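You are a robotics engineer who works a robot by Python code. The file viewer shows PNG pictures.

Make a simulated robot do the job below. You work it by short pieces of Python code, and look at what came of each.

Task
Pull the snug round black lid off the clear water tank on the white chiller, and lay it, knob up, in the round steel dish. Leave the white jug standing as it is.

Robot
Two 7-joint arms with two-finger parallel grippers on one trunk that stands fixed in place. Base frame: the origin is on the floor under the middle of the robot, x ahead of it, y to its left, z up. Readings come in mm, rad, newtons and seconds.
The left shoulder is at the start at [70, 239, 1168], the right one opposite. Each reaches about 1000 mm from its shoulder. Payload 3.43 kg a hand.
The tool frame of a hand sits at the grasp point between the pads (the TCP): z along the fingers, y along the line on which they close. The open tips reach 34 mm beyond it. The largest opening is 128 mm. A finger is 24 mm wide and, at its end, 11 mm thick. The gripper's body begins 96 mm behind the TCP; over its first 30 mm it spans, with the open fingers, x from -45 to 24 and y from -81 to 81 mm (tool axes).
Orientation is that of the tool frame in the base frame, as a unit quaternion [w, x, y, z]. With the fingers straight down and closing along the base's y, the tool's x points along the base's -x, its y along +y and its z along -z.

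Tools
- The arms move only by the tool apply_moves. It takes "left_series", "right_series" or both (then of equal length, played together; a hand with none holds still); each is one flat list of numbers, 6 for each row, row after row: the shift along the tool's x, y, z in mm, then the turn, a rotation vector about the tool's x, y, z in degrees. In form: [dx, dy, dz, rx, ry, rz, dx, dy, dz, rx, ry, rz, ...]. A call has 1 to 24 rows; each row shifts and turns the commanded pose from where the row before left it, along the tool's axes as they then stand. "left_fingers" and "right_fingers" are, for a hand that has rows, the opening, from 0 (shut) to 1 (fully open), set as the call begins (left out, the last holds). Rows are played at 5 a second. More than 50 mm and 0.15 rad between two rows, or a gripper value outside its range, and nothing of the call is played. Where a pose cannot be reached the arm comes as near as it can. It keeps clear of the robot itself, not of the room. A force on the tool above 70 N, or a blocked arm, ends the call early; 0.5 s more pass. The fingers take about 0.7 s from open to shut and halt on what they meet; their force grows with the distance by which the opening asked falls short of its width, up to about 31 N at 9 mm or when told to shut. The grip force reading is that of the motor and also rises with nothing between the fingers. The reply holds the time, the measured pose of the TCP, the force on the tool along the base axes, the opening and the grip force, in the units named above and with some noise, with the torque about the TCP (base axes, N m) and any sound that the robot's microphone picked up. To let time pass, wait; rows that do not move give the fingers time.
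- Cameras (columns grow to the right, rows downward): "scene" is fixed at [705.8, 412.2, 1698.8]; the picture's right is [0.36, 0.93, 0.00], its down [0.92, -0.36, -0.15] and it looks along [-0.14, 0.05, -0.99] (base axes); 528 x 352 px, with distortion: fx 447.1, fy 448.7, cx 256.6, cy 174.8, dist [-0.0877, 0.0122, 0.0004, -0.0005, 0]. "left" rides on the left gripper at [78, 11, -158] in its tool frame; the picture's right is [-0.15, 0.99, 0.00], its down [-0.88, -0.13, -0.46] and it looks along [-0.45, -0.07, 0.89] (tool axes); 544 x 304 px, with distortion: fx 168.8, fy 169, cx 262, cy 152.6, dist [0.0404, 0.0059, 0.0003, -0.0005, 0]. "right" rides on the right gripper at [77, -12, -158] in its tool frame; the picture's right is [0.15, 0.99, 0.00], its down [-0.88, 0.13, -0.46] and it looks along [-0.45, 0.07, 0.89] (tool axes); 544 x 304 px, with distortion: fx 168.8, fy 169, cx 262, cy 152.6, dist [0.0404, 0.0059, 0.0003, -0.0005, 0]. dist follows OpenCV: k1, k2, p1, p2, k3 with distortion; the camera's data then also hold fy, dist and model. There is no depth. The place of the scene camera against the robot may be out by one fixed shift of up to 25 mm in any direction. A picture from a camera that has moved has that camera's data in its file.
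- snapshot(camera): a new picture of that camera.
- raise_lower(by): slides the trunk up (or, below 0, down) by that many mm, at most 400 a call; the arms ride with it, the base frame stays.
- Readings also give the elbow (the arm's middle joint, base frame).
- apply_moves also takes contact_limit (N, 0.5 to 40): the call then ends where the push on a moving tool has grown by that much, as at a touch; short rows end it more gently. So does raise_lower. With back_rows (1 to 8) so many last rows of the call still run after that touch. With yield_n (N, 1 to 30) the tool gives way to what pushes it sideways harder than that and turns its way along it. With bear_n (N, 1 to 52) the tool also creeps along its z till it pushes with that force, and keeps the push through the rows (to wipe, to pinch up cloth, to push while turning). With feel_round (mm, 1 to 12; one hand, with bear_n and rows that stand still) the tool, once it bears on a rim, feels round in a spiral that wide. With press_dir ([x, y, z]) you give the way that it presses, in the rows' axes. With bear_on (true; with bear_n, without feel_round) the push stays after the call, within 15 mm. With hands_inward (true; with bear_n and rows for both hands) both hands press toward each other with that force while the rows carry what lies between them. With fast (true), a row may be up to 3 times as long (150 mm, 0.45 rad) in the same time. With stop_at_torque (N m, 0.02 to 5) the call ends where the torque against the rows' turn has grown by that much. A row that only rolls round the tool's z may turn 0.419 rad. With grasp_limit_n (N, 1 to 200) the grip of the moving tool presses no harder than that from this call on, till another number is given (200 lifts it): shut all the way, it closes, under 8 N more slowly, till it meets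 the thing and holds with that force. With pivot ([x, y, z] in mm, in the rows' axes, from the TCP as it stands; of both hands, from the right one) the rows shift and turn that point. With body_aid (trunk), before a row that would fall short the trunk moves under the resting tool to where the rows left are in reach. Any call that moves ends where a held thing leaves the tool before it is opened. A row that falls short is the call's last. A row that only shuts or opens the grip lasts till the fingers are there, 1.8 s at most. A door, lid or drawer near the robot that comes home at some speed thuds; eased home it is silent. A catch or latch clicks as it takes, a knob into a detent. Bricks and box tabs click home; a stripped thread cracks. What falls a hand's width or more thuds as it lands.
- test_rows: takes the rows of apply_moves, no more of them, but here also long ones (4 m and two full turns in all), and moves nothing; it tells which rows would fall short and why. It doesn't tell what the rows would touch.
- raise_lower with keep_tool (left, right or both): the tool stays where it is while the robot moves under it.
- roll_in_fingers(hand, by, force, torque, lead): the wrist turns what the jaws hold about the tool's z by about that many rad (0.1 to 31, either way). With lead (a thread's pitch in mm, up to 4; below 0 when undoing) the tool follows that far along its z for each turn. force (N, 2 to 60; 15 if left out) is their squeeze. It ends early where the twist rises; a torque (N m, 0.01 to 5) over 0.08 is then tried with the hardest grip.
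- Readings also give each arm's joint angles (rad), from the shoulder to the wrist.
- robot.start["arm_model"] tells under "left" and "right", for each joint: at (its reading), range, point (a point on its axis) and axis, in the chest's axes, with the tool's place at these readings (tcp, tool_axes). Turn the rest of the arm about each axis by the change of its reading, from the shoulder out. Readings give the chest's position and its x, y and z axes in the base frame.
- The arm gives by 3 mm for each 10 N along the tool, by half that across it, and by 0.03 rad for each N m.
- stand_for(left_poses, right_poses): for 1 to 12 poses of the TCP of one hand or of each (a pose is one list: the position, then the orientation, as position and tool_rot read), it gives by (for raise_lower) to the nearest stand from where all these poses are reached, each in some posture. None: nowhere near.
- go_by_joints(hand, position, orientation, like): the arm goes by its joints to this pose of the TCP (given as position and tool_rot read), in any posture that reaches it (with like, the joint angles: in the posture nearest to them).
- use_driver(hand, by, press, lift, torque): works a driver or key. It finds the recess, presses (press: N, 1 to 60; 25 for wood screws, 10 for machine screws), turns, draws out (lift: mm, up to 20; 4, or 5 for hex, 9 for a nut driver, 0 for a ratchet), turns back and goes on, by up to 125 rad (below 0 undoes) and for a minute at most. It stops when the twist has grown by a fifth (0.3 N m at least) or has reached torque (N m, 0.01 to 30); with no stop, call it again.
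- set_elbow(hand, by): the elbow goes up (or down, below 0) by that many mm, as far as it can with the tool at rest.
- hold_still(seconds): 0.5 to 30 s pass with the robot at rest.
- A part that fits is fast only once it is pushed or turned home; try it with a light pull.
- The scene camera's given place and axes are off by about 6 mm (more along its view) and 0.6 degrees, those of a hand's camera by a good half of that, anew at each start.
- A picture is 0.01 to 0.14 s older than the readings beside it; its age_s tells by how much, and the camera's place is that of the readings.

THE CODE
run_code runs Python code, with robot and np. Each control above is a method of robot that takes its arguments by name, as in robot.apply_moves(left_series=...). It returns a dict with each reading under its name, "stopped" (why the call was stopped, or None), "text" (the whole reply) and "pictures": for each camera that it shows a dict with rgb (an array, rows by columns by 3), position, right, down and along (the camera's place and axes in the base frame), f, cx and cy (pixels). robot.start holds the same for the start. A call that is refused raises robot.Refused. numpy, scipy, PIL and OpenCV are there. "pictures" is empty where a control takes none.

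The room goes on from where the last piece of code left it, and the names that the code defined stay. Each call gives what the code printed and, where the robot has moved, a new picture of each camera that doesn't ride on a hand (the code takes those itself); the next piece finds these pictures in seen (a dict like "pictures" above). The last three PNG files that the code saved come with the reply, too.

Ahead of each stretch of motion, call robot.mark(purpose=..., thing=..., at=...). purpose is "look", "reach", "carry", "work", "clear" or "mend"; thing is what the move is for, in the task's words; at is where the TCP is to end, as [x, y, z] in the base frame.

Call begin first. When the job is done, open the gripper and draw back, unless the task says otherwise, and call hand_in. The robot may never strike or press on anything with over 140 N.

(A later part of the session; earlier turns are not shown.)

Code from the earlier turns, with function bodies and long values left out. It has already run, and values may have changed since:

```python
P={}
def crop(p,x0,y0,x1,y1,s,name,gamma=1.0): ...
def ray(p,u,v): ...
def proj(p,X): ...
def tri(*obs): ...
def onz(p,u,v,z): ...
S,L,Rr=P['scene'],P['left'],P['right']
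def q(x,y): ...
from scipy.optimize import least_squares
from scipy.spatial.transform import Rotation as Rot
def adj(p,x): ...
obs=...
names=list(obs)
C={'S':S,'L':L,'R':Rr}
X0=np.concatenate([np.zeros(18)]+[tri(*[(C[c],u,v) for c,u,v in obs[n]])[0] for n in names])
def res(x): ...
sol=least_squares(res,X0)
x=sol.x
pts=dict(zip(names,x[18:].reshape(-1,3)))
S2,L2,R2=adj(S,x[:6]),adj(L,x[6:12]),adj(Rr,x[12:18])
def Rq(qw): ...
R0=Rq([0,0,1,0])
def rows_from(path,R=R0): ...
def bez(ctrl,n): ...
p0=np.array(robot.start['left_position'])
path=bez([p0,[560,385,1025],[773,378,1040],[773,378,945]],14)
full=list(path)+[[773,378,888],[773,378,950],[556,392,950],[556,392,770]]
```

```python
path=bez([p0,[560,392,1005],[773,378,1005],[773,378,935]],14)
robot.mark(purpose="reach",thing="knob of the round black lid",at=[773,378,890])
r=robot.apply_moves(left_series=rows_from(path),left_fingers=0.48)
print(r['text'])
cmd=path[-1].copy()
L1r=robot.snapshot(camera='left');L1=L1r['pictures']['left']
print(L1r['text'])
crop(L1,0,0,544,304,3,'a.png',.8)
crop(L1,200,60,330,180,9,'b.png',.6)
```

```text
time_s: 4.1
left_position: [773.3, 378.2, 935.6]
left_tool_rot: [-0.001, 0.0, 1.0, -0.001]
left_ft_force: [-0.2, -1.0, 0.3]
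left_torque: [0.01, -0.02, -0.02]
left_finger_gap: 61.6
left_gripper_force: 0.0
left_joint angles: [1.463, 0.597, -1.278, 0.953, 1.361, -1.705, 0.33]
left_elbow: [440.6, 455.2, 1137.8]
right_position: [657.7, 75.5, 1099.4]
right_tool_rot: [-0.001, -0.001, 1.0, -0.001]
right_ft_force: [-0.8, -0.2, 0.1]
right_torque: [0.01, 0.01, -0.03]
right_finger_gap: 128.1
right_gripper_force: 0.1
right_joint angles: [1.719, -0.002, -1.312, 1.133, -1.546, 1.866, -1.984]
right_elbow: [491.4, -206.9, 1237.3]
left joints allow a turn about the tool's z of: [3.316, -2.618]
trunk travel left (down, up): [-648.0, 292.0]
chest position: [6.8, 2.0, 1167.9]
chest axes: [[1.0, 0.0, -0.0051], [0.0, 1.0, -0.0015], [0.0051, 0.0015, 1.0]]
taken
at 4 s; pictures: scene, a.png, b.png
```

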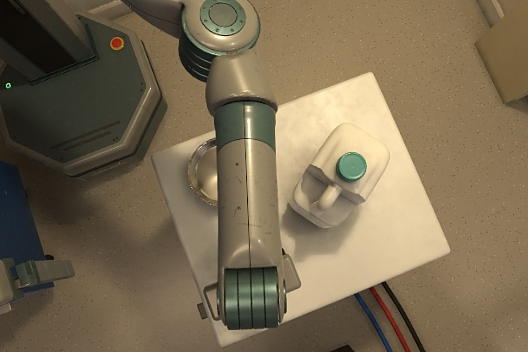

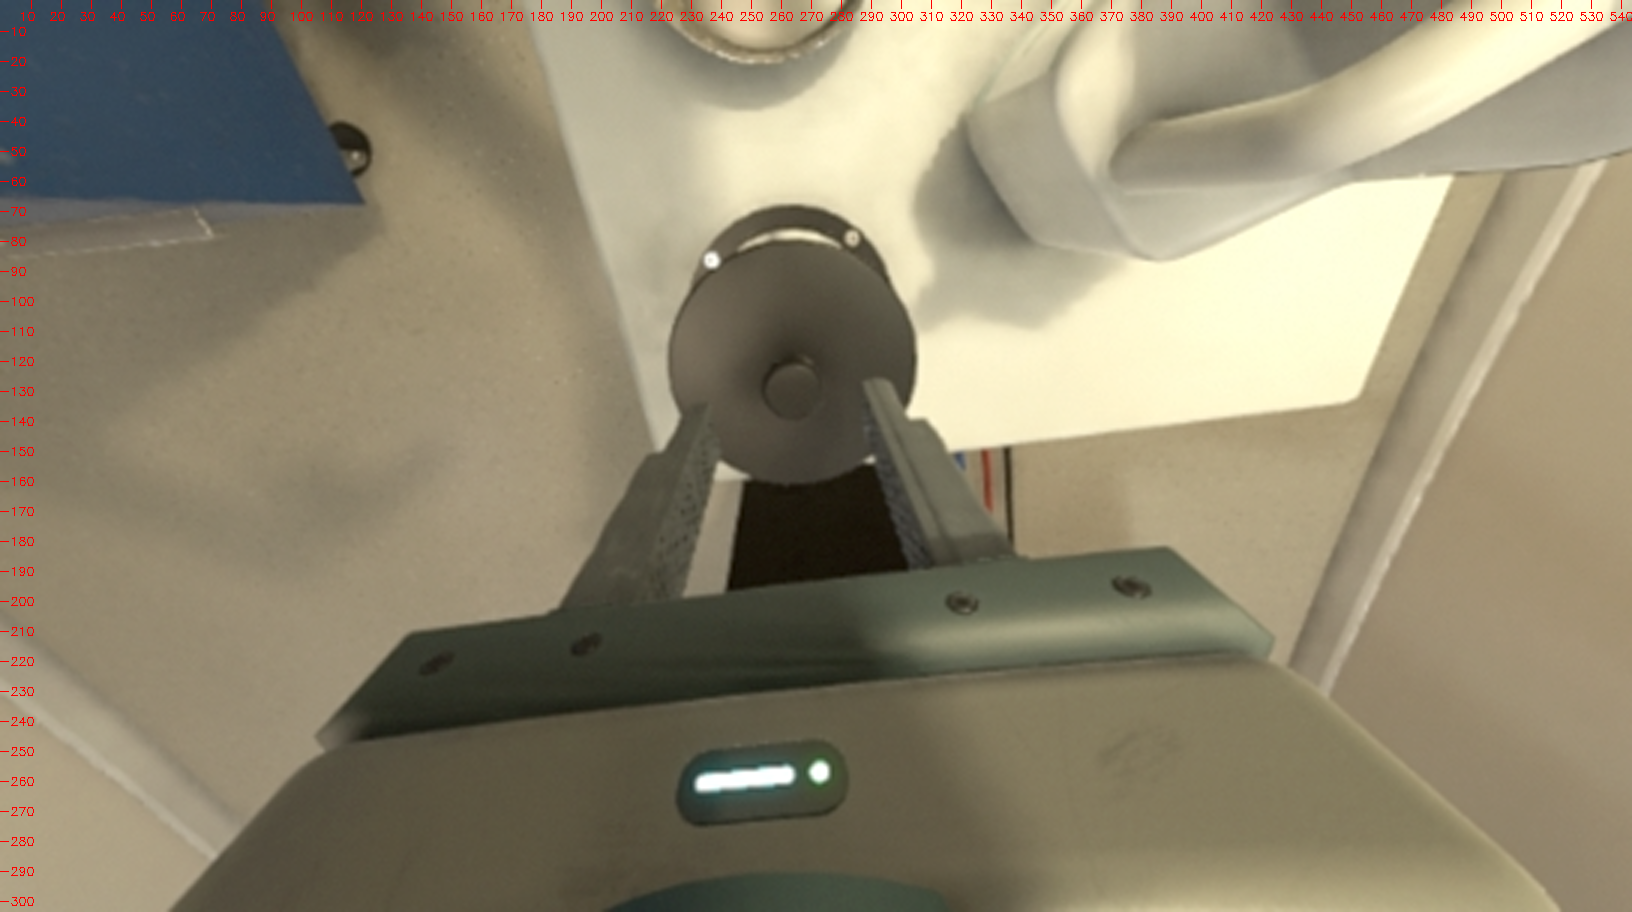

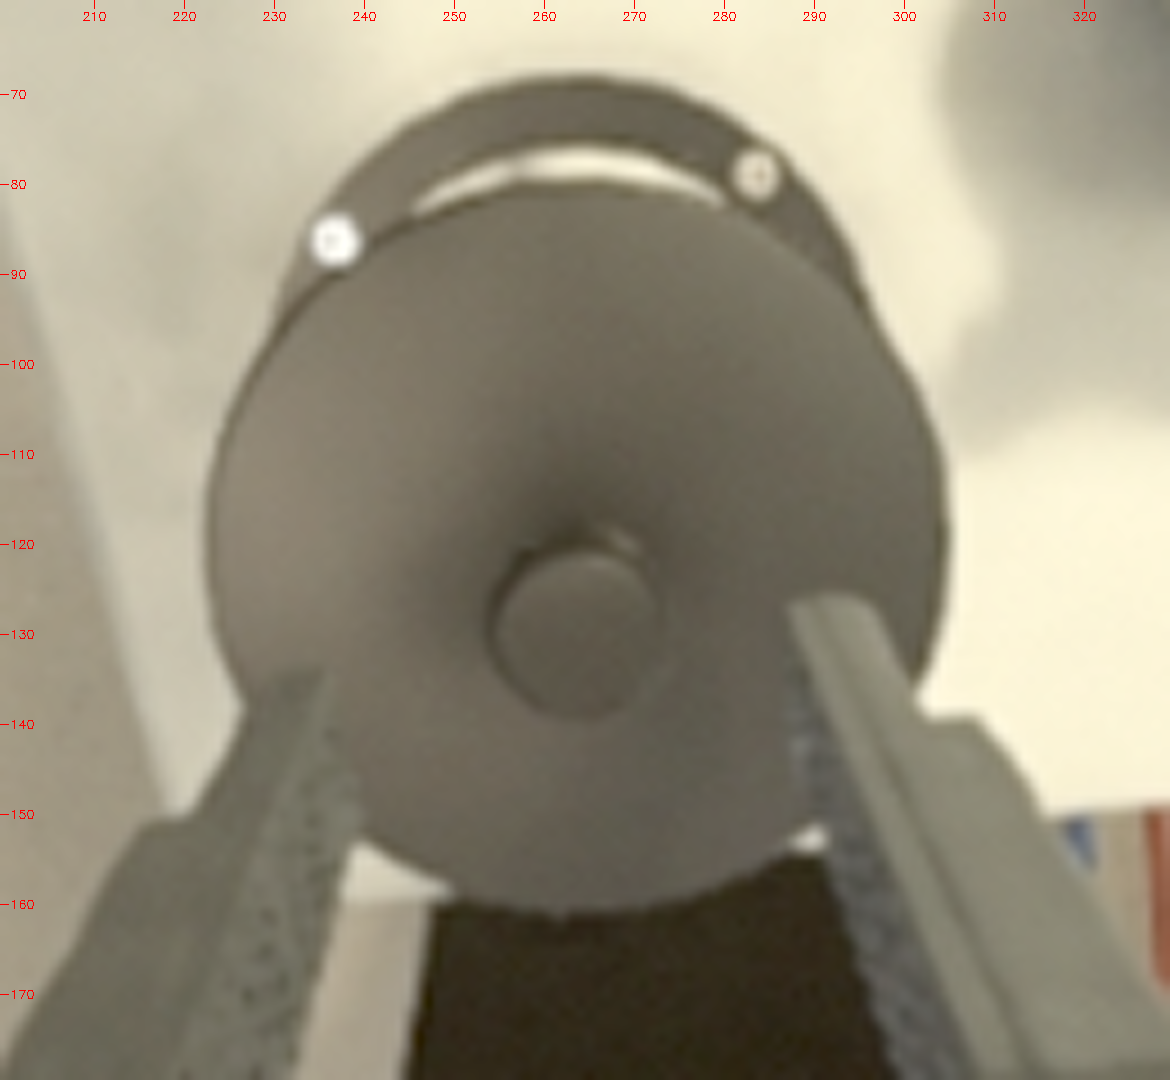

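```python
obs['knob'].append(('M',263.8,130.0));obs['s1'].append(('M',236.8,86.2));obs['s2'].append(('M',283.6,78.9));obs['c4'].append(('M',*q(1360,402)))
def px(x0,y0,s,l): return [(x0+X/s-.5,y0+Y/s-.5) for X,Y in l]
lid={'M':px(200,60,9,[(205,540),(949,540),(580,913),(575,180),(243,700),(920,690),(460,893),(760,862),(268,350),(890,350),(420,215),(725,208)]),
 'S':px(205,220,10,[(490,882),(490,199),(156,545),(821,540),(250,784),(730,780),(330,238),(660,244)]),
 'R':px(310,105,11,[(884,545),(680,384),(380,550),(500,440),(800,420),(800,722),(640,812),(860,640)])}
dishrim={'S':px(175,125,10,[(130,470),(836,460),(490,112),(480,815),(232,225),(742,215),(235,720),(730,715)]),
 'R':px(335,20,10,[(210,610),(860,360),(660,174),(420,830),(400,270),(740,665),(260,760),(800,230)]),
 'L':px(210,125,11,[(163,430),(738,470),(470,690),(240,610),(680,600)])}
dishfl={'S':px(175,125,10,[(204,480),(782,480),(490,194),(490,771),(290,690),(697,280),(697,686)]),
 'R':px(335,20,10,[(718,420),(560,248),(380,772),(600,665),(670,290)]),
 'L':px(210,125,11,[(228,410),(690,410),(470,603),(300,548),(630,540)])}
TL0=np.array(robot.start['left_position']);TR0=np.array(robot.start['right_position'])
tips=[('L',TL0+[0,-64,-33],(212.2,146.2)),('L',TL0+[0,64,-33],(314.8,131.6)),('R',TR0+[0,-64,-33],(205.7,130.5)),('R',TR0+[0,64,-33],(312.1,144.8)),('S',TL0+[0,64,-33],(245.8,33.8)),('S',TL0+[12,-64,-33],(177.3,66.3))]
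C={'S':S,'L':L,'R':Rr,'M':L1}
def cams_(x): return {'S':adj(S,x[:6]),'L':adj(L,x[6:12]),'M':adj(L1,x[6:12]),'R':adj(Rr,x[12:18])}
def res2(x):
    cams=cams_(x)
    r=list(x[:3]/13)+list(x[3:6]/.4)+list(x[6:9]/2.5)+list(x[9:12]/.3)+list(x[12:15]/2.5)+list(x[15:18]/.3)
    pts=dict(zip(names,x[30:].reshape(-1,3)))
    for n in names:
        for c,u,v in obs[n]:
            r+=list((proj(cams[c],pts[n])[0]-[u,v])/(1.2 if n[0]=='c' else .5))
    z=np.mean([pts[k][2] for k in ['c1','c2','c3','c4']])
    r+=[(pts[k][2]-z)/1 for k in ['c1','c2','c3','c4']]+[(pts['dish'][2]-z-4)/2,(pts['s1'][2]-pts['s2'][2])/.5]
    for circ,pp in ((lid,x[18:22]),(dishrim,x[22:26]),(dishfl,x[26:30])):
        for c,l in circ.items():
            for u,v in l:
                X=onz(cams[c],u,v,pp[2]);sc=np.linalg.norm(X-cams[c]['position'])/cams[c]['f']
                r.append((np.linalg.norm(X[:2]-pp[:2])-pp[3])/sc/.7)
    r+=list((x[18:20]-pts['knob'][:2])/.5)+list((x[22:24]-pts['dish'][:2])/.5)+list((x[26:28]-pts['dish'][:2])/.5)
    for c,X,uv in tips: r+=list((proj(cams[c],X)[0]-uv)/.8)
    return np.array(r)
x1=np.r_[x[:18],[773,378,853,62],[556,392,750,76],[556,392,724,64],x[18:]]
sol=least_squares(res2,x1);x2=sol.x
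print(x2[:18].reshape(3,6),sol.cost,len(sol.fun));print('lid,rim,floor',x2[18:30].reshape(3,4))
print(dict(zip(names,x2[30:].reshape(-1,3))))
cov=np.linalg.inv(sol.jac.T@sol.jac);print(np.sqrt(np.diag(cov))[18:36])
cm=cams_(x2);kz=x2[32]
print('knob dia',np.linalg.norm(onz(cm['M'],254,130,kz)-onz(cm['M'],273.2,130,kz)),np.linalg.norm(onz(cm['S'],245,273.7,kz)-onz(cm['S'],261.2,273.7,kz)))
```

```text
[[ 8.19 -3.94 -0.96 -0.1  -0.2   0.09]
 [-2.81 -0.17  3.03  0.    0.45 -0.06]
 [ 0.87  2.26 -1.94  0.25 -0.    0.06]] 15.643155387670518 152
lid,rim,floor [[770.51 379.14 849.07  62.41]
 [553.39 393.14 754.66  75.7 ]
 [553.54 393.05 728.64  63.58]]
{'knob': array([770.14, 379.24, 875.87]), 'dish': array([553.39, 393.11, 724.09]), 's1': array([720.65, 329.61, 719.74]), 's2': array([721.14, 427.79, 719.76]), 'c1': array([454.53, 255.  , 716.84]), 'c2': array([452.65, 794.27, 717.02]), 'c3': array([898.47, 253.25, 717.11]), 'c4': array([898.26, 793.89, 716.97])}
[0.93 0.7  2.08 0.43 1.02 1.03 2.45 0.51 1.05 1.07 2.8  0.61 0.96 0.73
 2.21 1.02 1.04 2.54]
knob dia 26.35845913690502 29.283380166463203
at 4 s; pictures: none, as the robot has not moved
```

```python
goal=np.array([770.2,379.1,888.0])
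path=[cmd,[771.5,378.5,925],[770.2,379.1,911],[770.2,379.1,899],[770.2,379.1,891.5],goal]
robot.mark(purpose="reach",thing="knob of the round black lid",at=goal.tolist())
r=robot.apply_moves(left_series=rows_from(path));cmd=goal.copy()
def show(r): print(r['stopped'],{k[5:]:r[k] for k in r if k.startswith('left_') and 'joint' not in k and 'elbow' not in k},[l for l in r['text'].split('\n') if not l.startswith(('left','right','chest','trunk'))])
show(r)
p=robot.snapshot(camera='left')['pictures']['left'];L3=p;crop(p,195,75,335,205,8,'a.png',.6)
if r['stopped'] is None and abs(r['left_ft_force'][2])<4:
    r=robot.apply_moves(left_series=[0]*6,left_fingers=0.0);show(r)
    p=robot.snapshot(camera='left')['pictures']['left'];L4=p;crop(p,195,75,335,205,8,'b.png',.6)
p=robot.snapshot(camera='right')['pictures']['right'];crop(p,310,105,440,215,9,'c.png',.6)
```

```text
None {'position': [769.8, 377.8, 889.0], 'tool_rot': [-0.001, 0.0, 1.0, -0.001], 'ft_force': [-0.5, -0.4, -0.8], 'torque': [0.03, 0.03, 0.03], 'finger_gap': 61.6, 'gripper_force': 0.1} ['time_s: 5.3']
None {'position': [770.3, 379.4, 889.9], 'tool_rot': [-0.003, -0.001, 1.0, 0.0], 'ft_force': [0.7, 2.3, 2.3], 'mean force': [0.01, 1.0, 1.32], 'torque': [0.06, -0.03, 0.01], 'finger_gap': 27.6, 'gripper_force': 30.7} ['time_s: 6.1']
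at 6 s; pictures: scene, a.png, b.png, c.png
```

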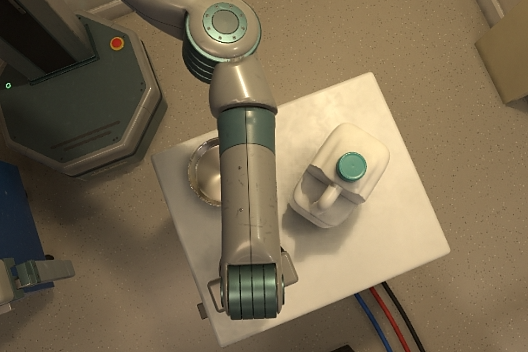

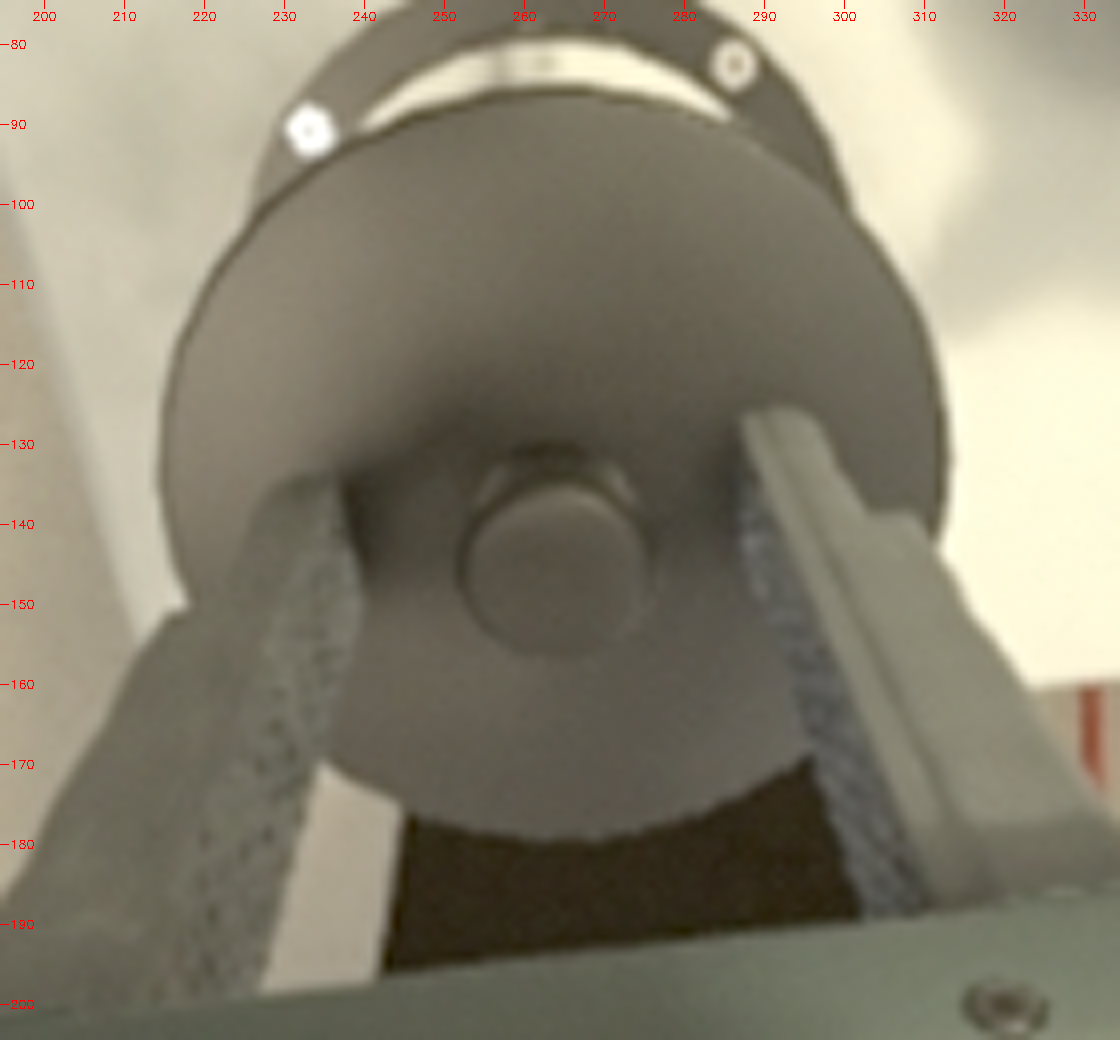

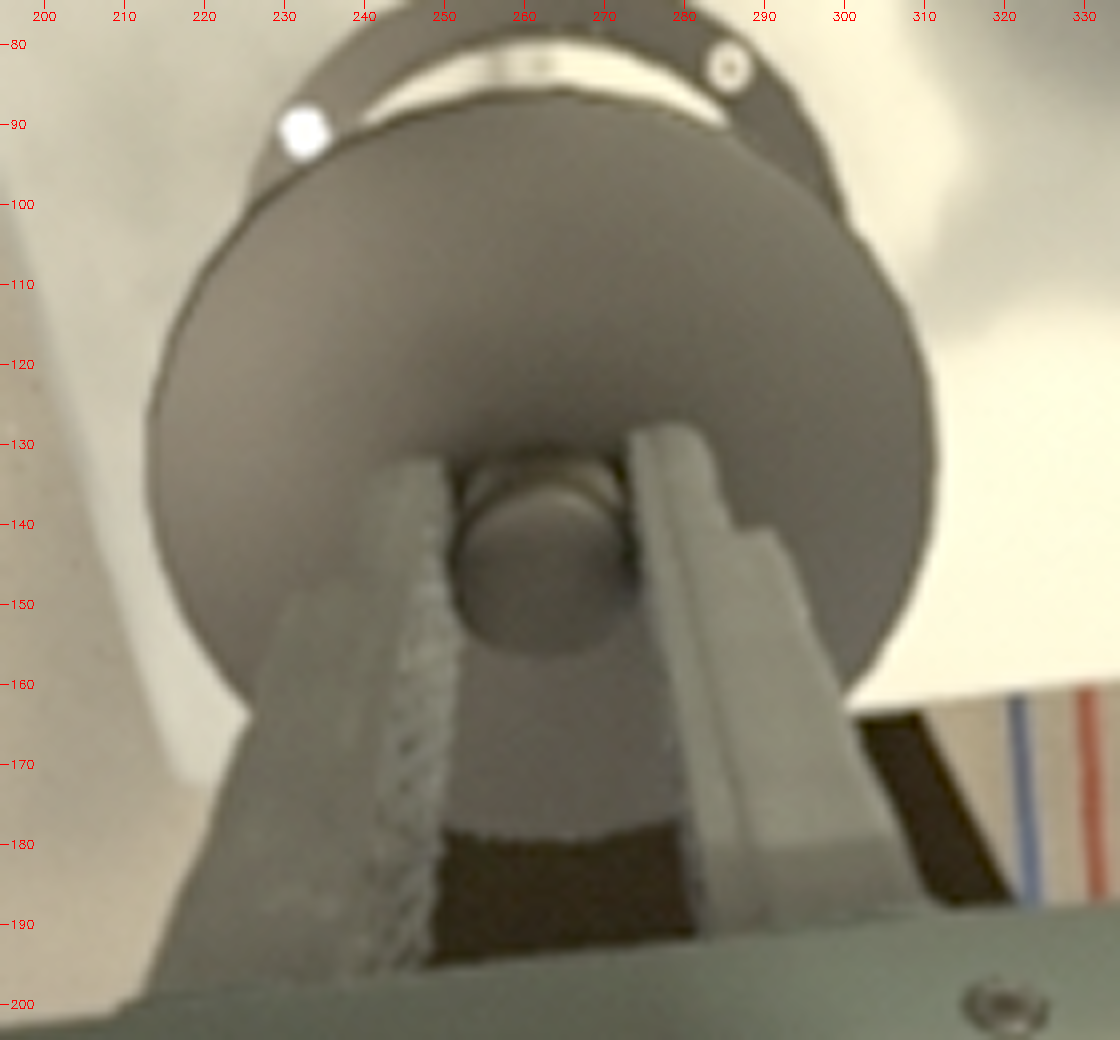

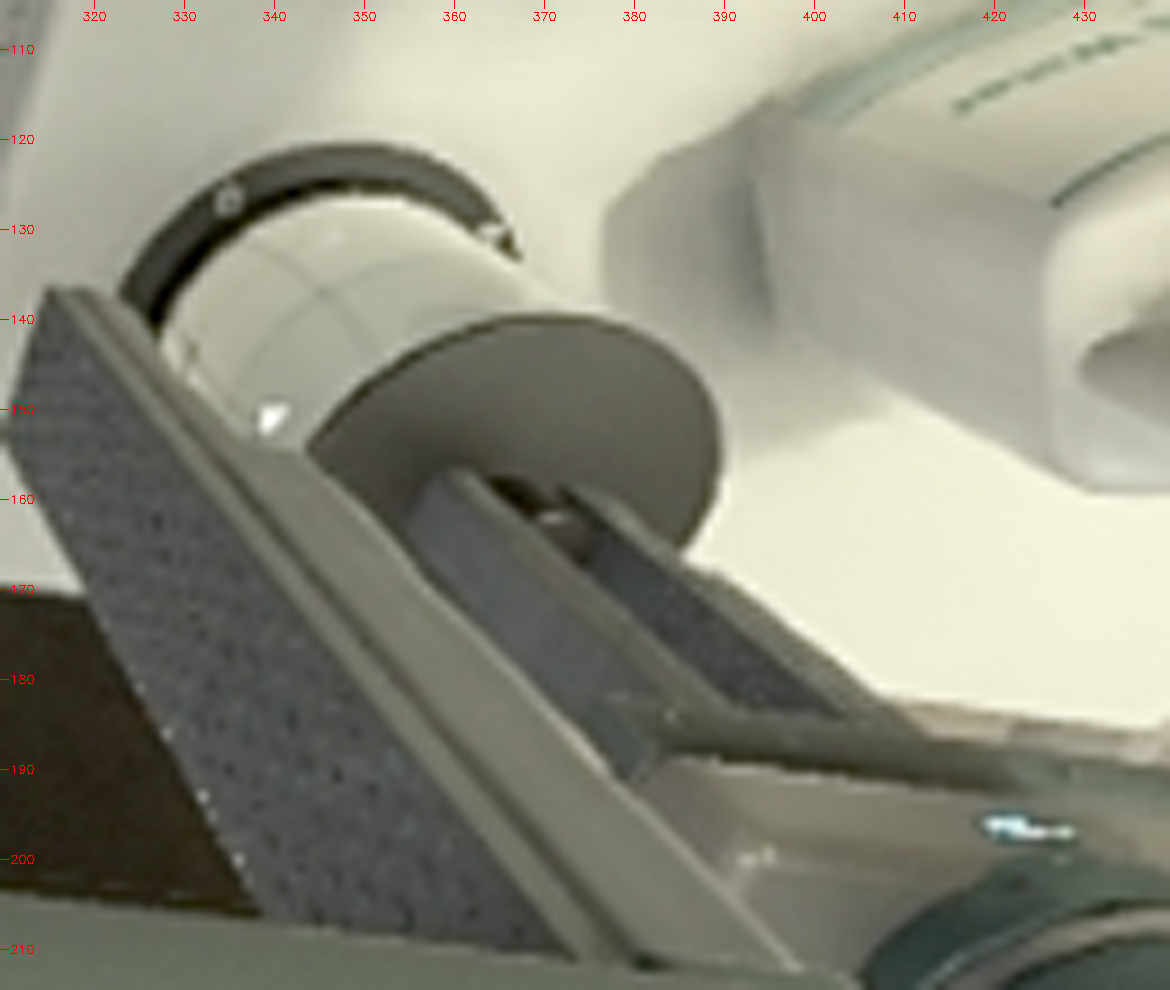

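```python
dz=[2,3,3,3,3,3,4,4,5,7,9,9,7]
robot.mark(purpose="work",thing="round black lid",at=(cmd+[0,0,sum(dz)]).tolist())
rows=[]
for d in dz: rows+=[0,0,-d,0,0,0]
r=robot.apply_moves(left_series=rows);show(r)
if r['stopped'] is None: cmd=cmd+[0,0,sum(dz)]
p=robot.snapshot(camera='left')['pictures']['left'];L5=p;crop(p,195,55,335,205,8,'a.png',.6)
p=robot.snapshot(camera='right')['pictures']['right'];R5=p;crop(p,310,105,440,215,9,'c.png',.6)
```

```text
None {'position': [771.0, 377.3, 951.7], 'tool_rot': [-0.003, -0.001, 1.0, 0.0], 'ft_force': [-0.3, 0.4, -0.4], 'torque': [0.0, 0.0, -0.01], 'finger_gap': 27.6, 'gripper_force': 30.4} ['time_s: 9.2']
at 9 s; pictures: scene, a.png, c.png
```

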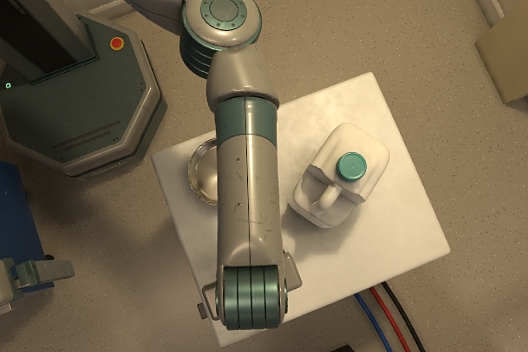

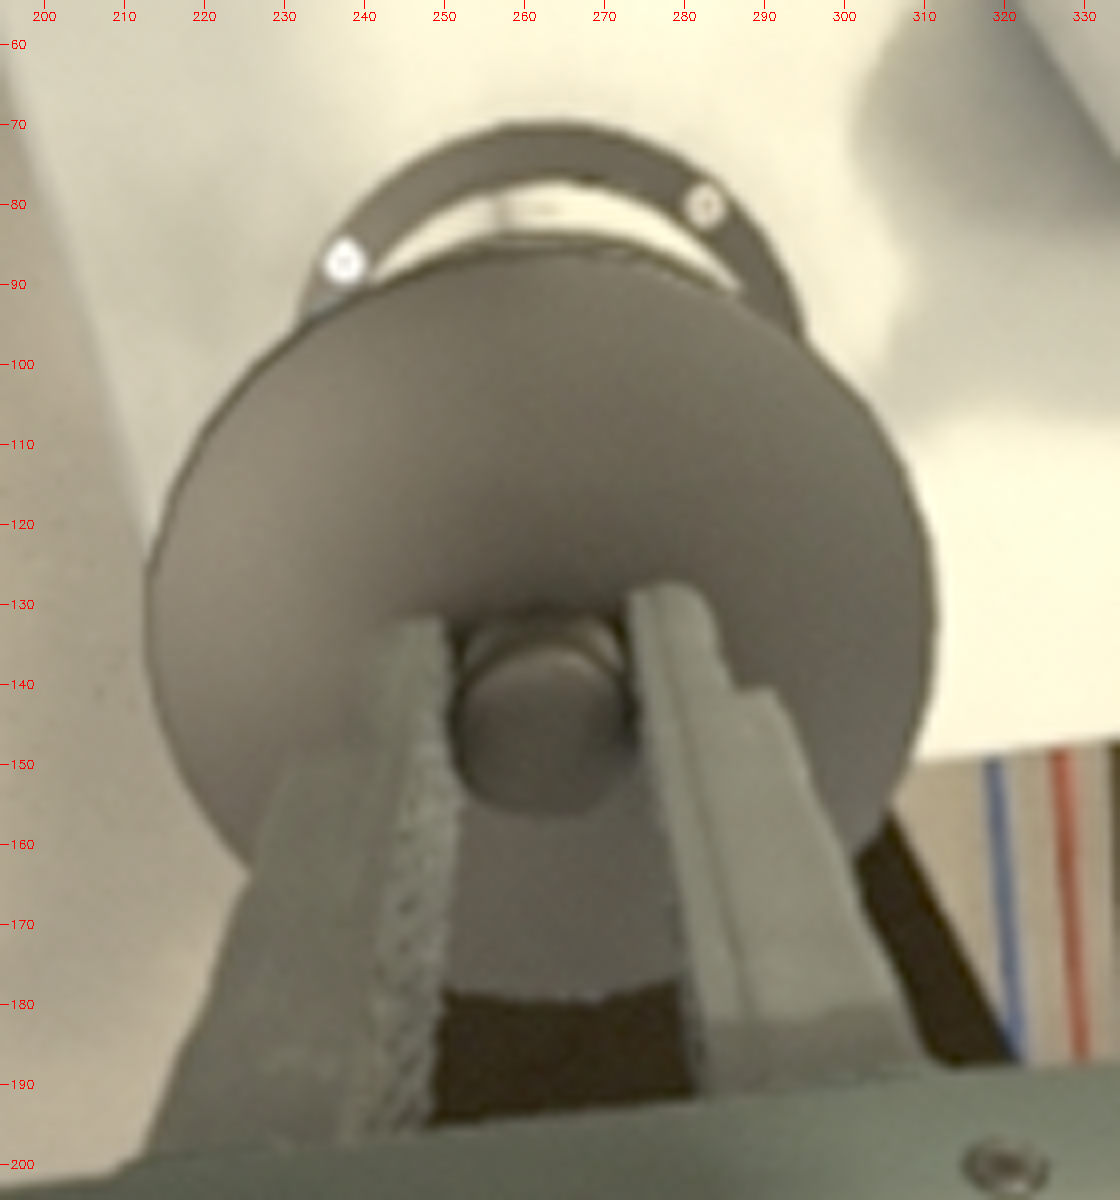

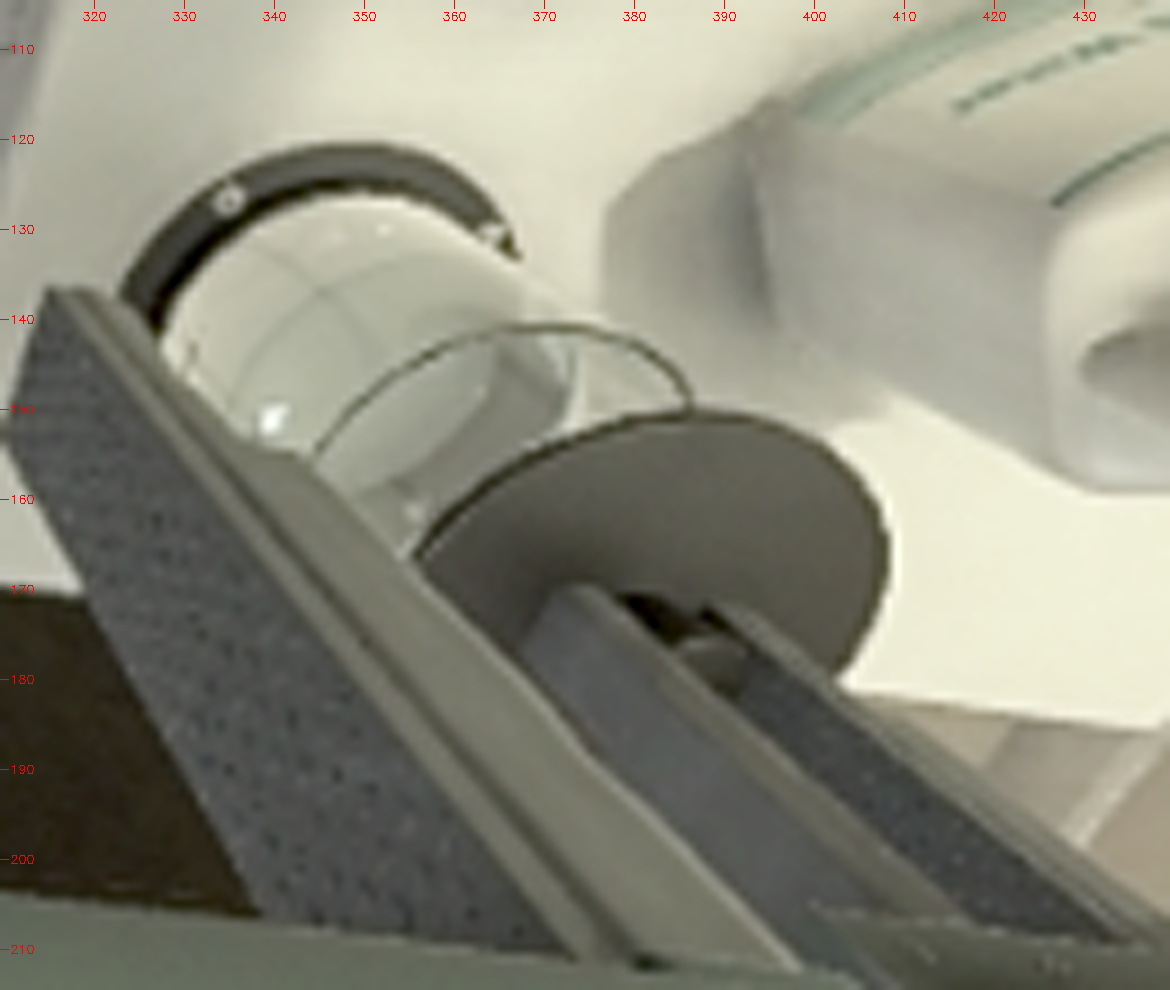

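```python
D=np.array([553.4,393.1])
path=bez([cmd,[630,388,952],[*D,960],[*D,828]],13)
print(path)
t=robot.test_rows(left_series=rows_from(list(path)+[[*D,765]]))['text'];print(t)
robot.mark(purpose="carry",thing="round black lid",at=[*D.tolist(),780])
r=robot.apply_moves(left_series=rows_from(path));show(r);print(r['left_elbow'],r['left_joint angles'])
if r['stopped'] is None: cmd=path[-1].copy()
p=robot.snapshot(camera='left')['pictures']['left'];L6=p;crop(p,195,55,335,205,8,'a.png',.8)
p=robot.snapshot(camera='right')['pictures']['right'];R6=p;crop(p,335,20,465,130,9,'c.png',.8)
```

```text
[[770.2  379.1  950.  ]
 [760.78 379.7  950.14]
 [744.71 380.72 950.41]
 [723.19 382.09 950.72]
 [697.42 383.74 950.79]
 [668.65 385.59 949.94]
 [638.22 387.56 946.8 ]
 [608.11 389.51 938.81]
 [582.3  391.2  922.68]
 [565.71 392.29 899.31]
 [557.7  392.81 874.83]
 [554.5  393.03 853.51]
 [553.54 393.09 837.44]
 [553.4  393.1  828.  ]]
every row is in reach
None {'position': [552.8, 392.1, 829.7], 'tool_rot': [-0.003, -0.001, 1.0, 0.0], 'ft_force': [0.2, 0.4, -2.1], 'torque': [-0.03, -0.03, -0.02], 'finger_gap': 27.6, 'gripper_force': 30.8} ['time_s: 12.1']
[287.5, 603.8, 1086.3] [1.171, 1.077, -1.306, 1.866, 1.368, -1.539, 0.77]
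at 12 s; pictures: scene, a.png, c.png
```

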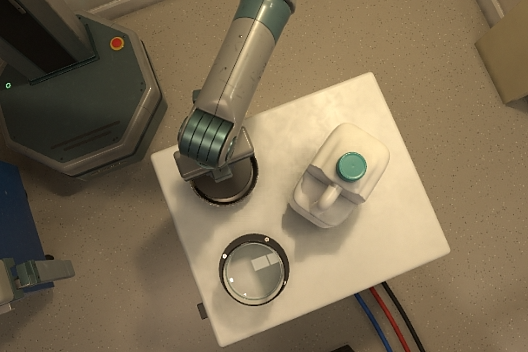

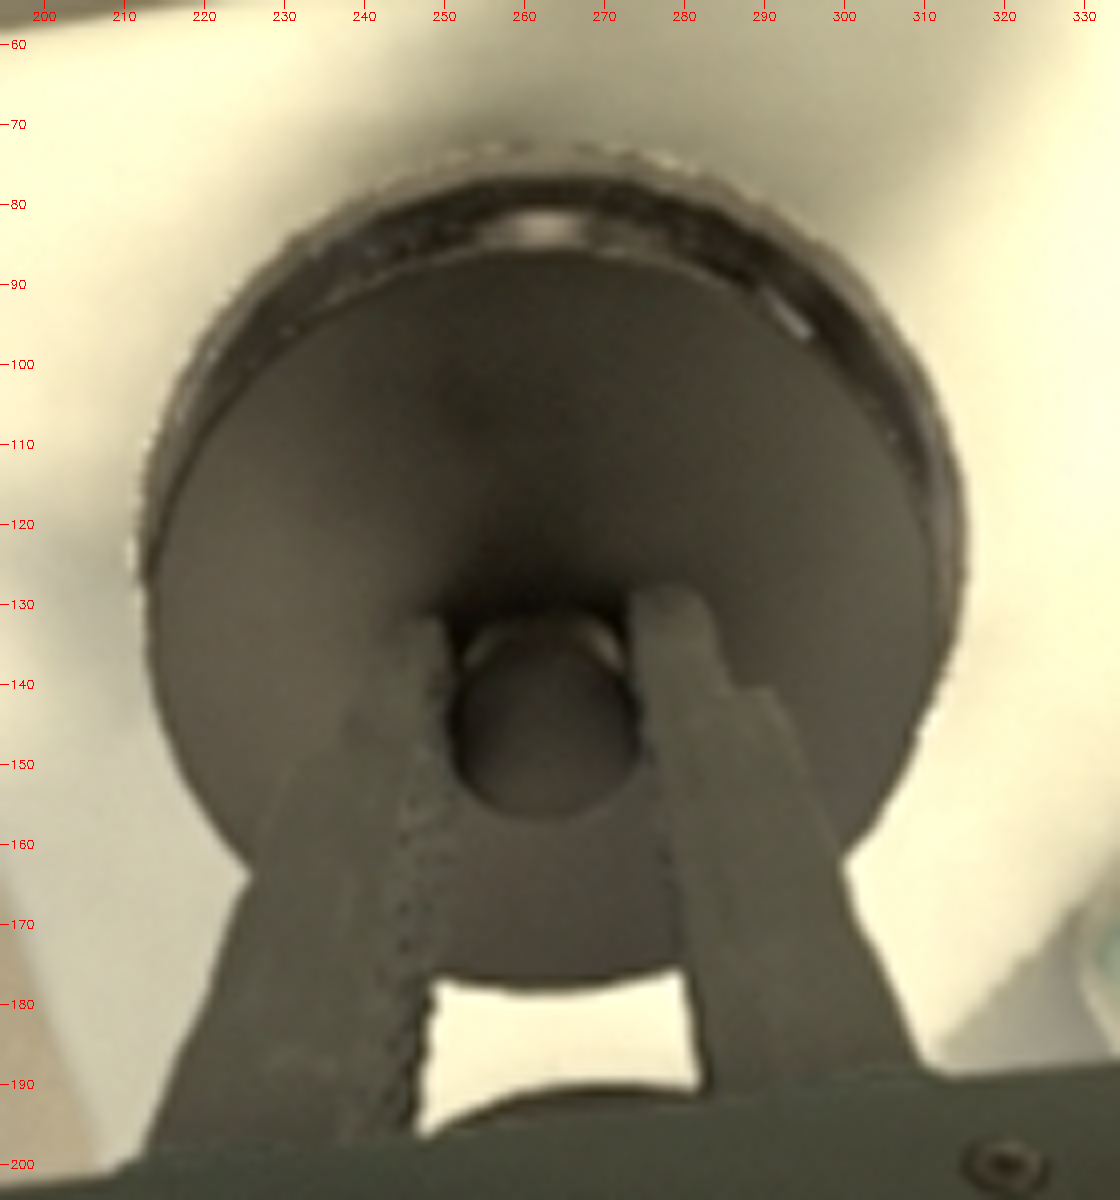

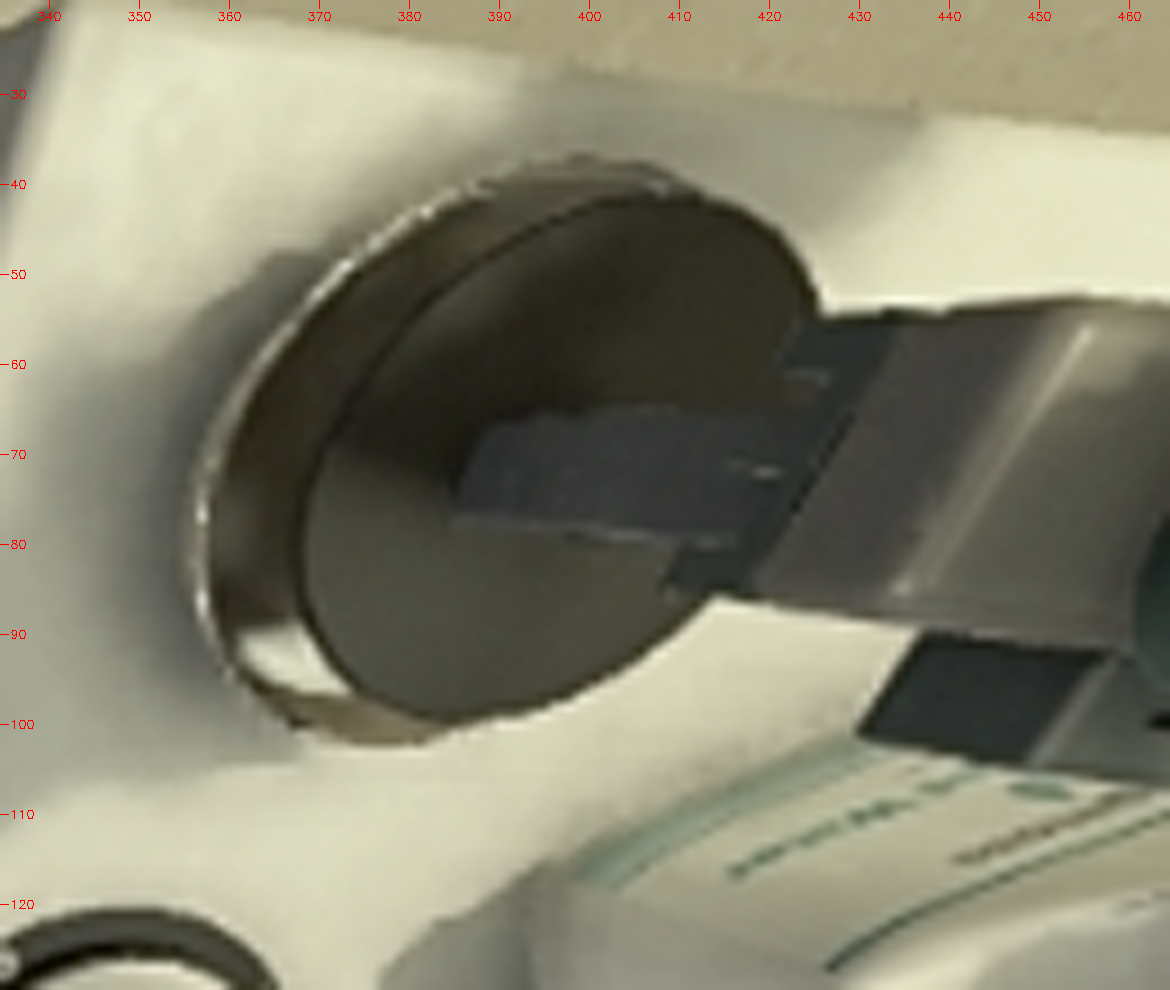

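```python
c6=adj(L6,x2[6:12])
def circ(p,l,z):
    X=np.array([onz(p,u,v,z)[:2] for u,v in l])
    s=least_squares(lambda a:np.linalg.norm(X-a[:2],axis=1)-a[2],[*X.mean(0),60]);return s.x,np.abs(s.fun).max()
rim6=px(195,55,8,[(131,545),(969,540),(550,142),(290,240),(820,240),(180,370),(925,370),(948,670),(680,162),(420,163)])
lid6=px(195,55,8,[(144,640),(938,620),(550,249),(550,992),(248,875),(845,860),(180,770),(905,765),(300,335),(780,320)])
for z in (748,752,755,758): print('rim',z,circ(c6,rim6,z))
for z in (786,789,792): print('lid',z,circ(c6,lid6,z))
```

```text
rim 748 (array([556.68, 393.03,  77.78]), np.float64(0.7336726254657435))
rim 752 (array([555.34, 393.22,  76.5 ]), np.float64(0.7216419543985353))
rim 755 (array([554.33, 393.36,  75.55]), np.float64(0.7126189510934751))
rim 758 (array([553.32, 393.5 ,  74.59]), np.float64(0.7035959471528628))
lid 786 (array([554.78, 391.66,  63.73]), np.float64(0.9490462962704385))
lid 789 (array([553.62, 391.84,  62.8 ]), np.float64(0.9352208084369877))
lid 792 (array([552.45, 392.03,  61.87]), np.float64(0.9213953205061074))
at 12 s; pictures: none, as the robot has not moved
```

```python
robot.mark(purpose="carry",thing="round black lid",at=[554.2,393.5,780])
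rows=[-0.5,0.6,10,0,0,0, -0.5,0.6,10,0,0,0]
for d in [10,5,4,3,3,3,3,3,3,3,3,3,3]: rows+=[0,0,d,0,0,0]
r=robot.apply_moves(left_series=rows,contact_limit=4);show(r)
p=robot.snapshot(camera='left')['pictures']['left'];L7=p;crop(p,185,55,345,205,7,'a.png',.8)
p=robot.snapshot(camera='right')['pictures']['right'];R7=p;crop(p,335,20,465,130,9,'c.png',.8)
```

```text
stopped in row 11 (left hand): the force on the tool changed by as much as was asked; the commanded pose now lies on the row's line, as far along as the tool got {'position': [554.7, 393.5, 779.5], 'tool_rot': [-0.002, 0.0, 1.0, -0.002], 'ft_force': [1.8, 0.9, 0.1], 'torque': [0.02, -0.04, 0.0], 'finger_gap': 27.6, 'gripper_force': 31.0} ['time_s: 15.3', "stopped in row 11 (left hand): the force on the tool changed by as much as was asked; the commanded pose now lies on the row's line, as far along as the tool got"]
at 15 s; pictures: scene, a.png, c.png
```

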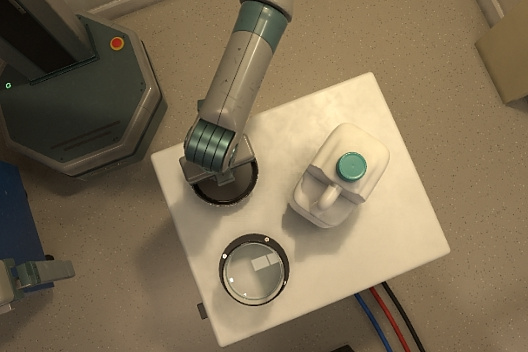

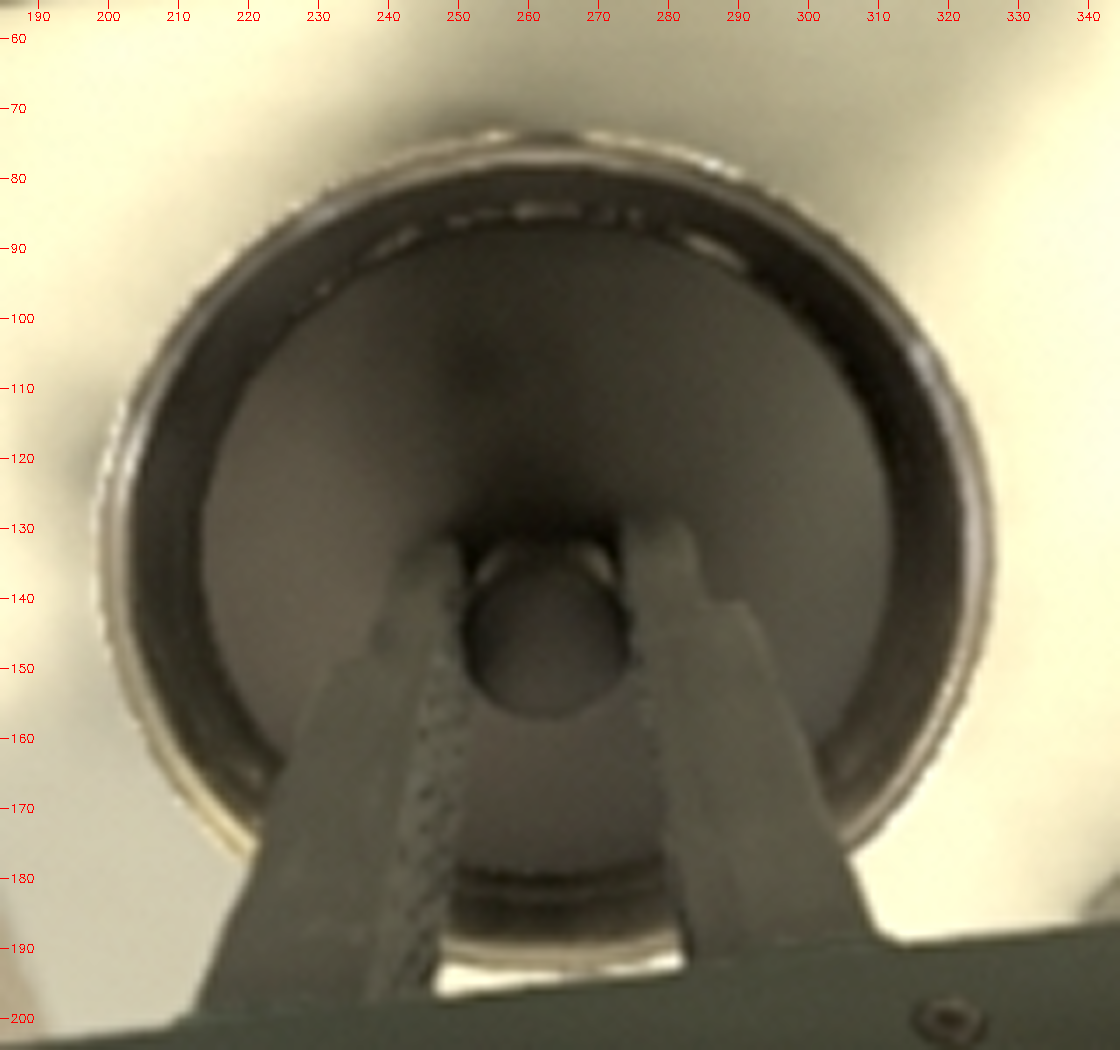

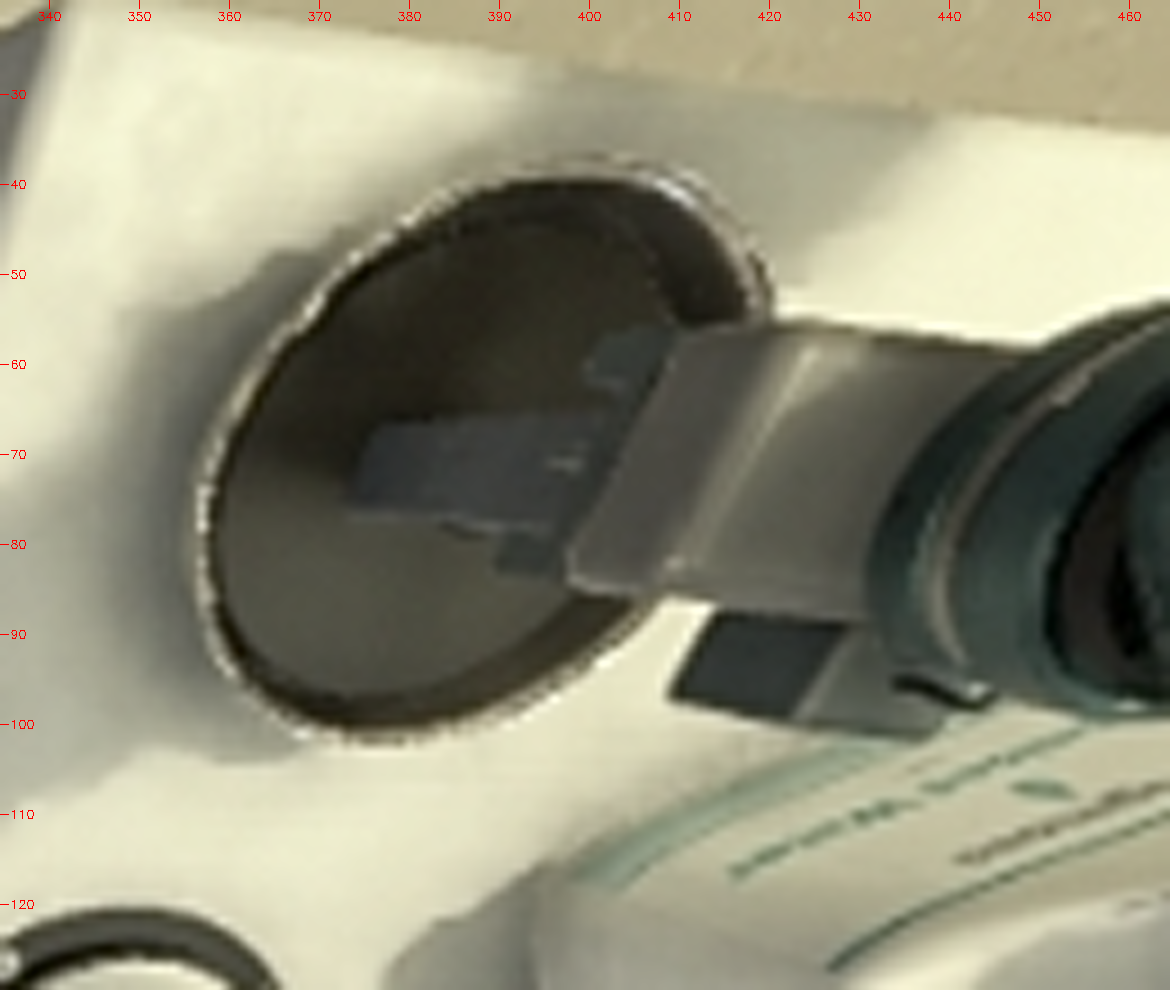

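```python
c0=np.array(r['left_position'])
end=[480,405,950]
path=bez([c0,c0+[0,0,90],c0+[0,0,140],end],8)
robot.mark(purpose="clear",thing="round black lid",at=end)
r=robot.apply_moves(left_series=[0]*18+rows_from(path),left_fingers=0.55);show(r)
p=robot.snapshot(camera='scene')['pictures']['scene'];S8=p;crop(p,140,60,460,352,4,'a.png',.8)
p=robot.snapshot(camera='right')['pictures']['right'];crop(p,300,10,544,200,5,'c.png',.7)
p=robot.snapshot(camera='left')['pictures']['left'];crop(p,185,55,345,205,7,'b.png',.7)
```

```text
None {'position': [479.7, 404.6, 951.4], 'tool_rot': [0.0, 0.001, 1.0, -0.001], 'ft_force': [-0.2, 1.0, -0.7], 'torque': [-0.03, -0.01, -0.02], 'finger_gap': 70.2, 'gripper_force': 0.0} ['time_s: 18.4']
at 18 s; pictures: scene, a.png, c.png, b.png
```

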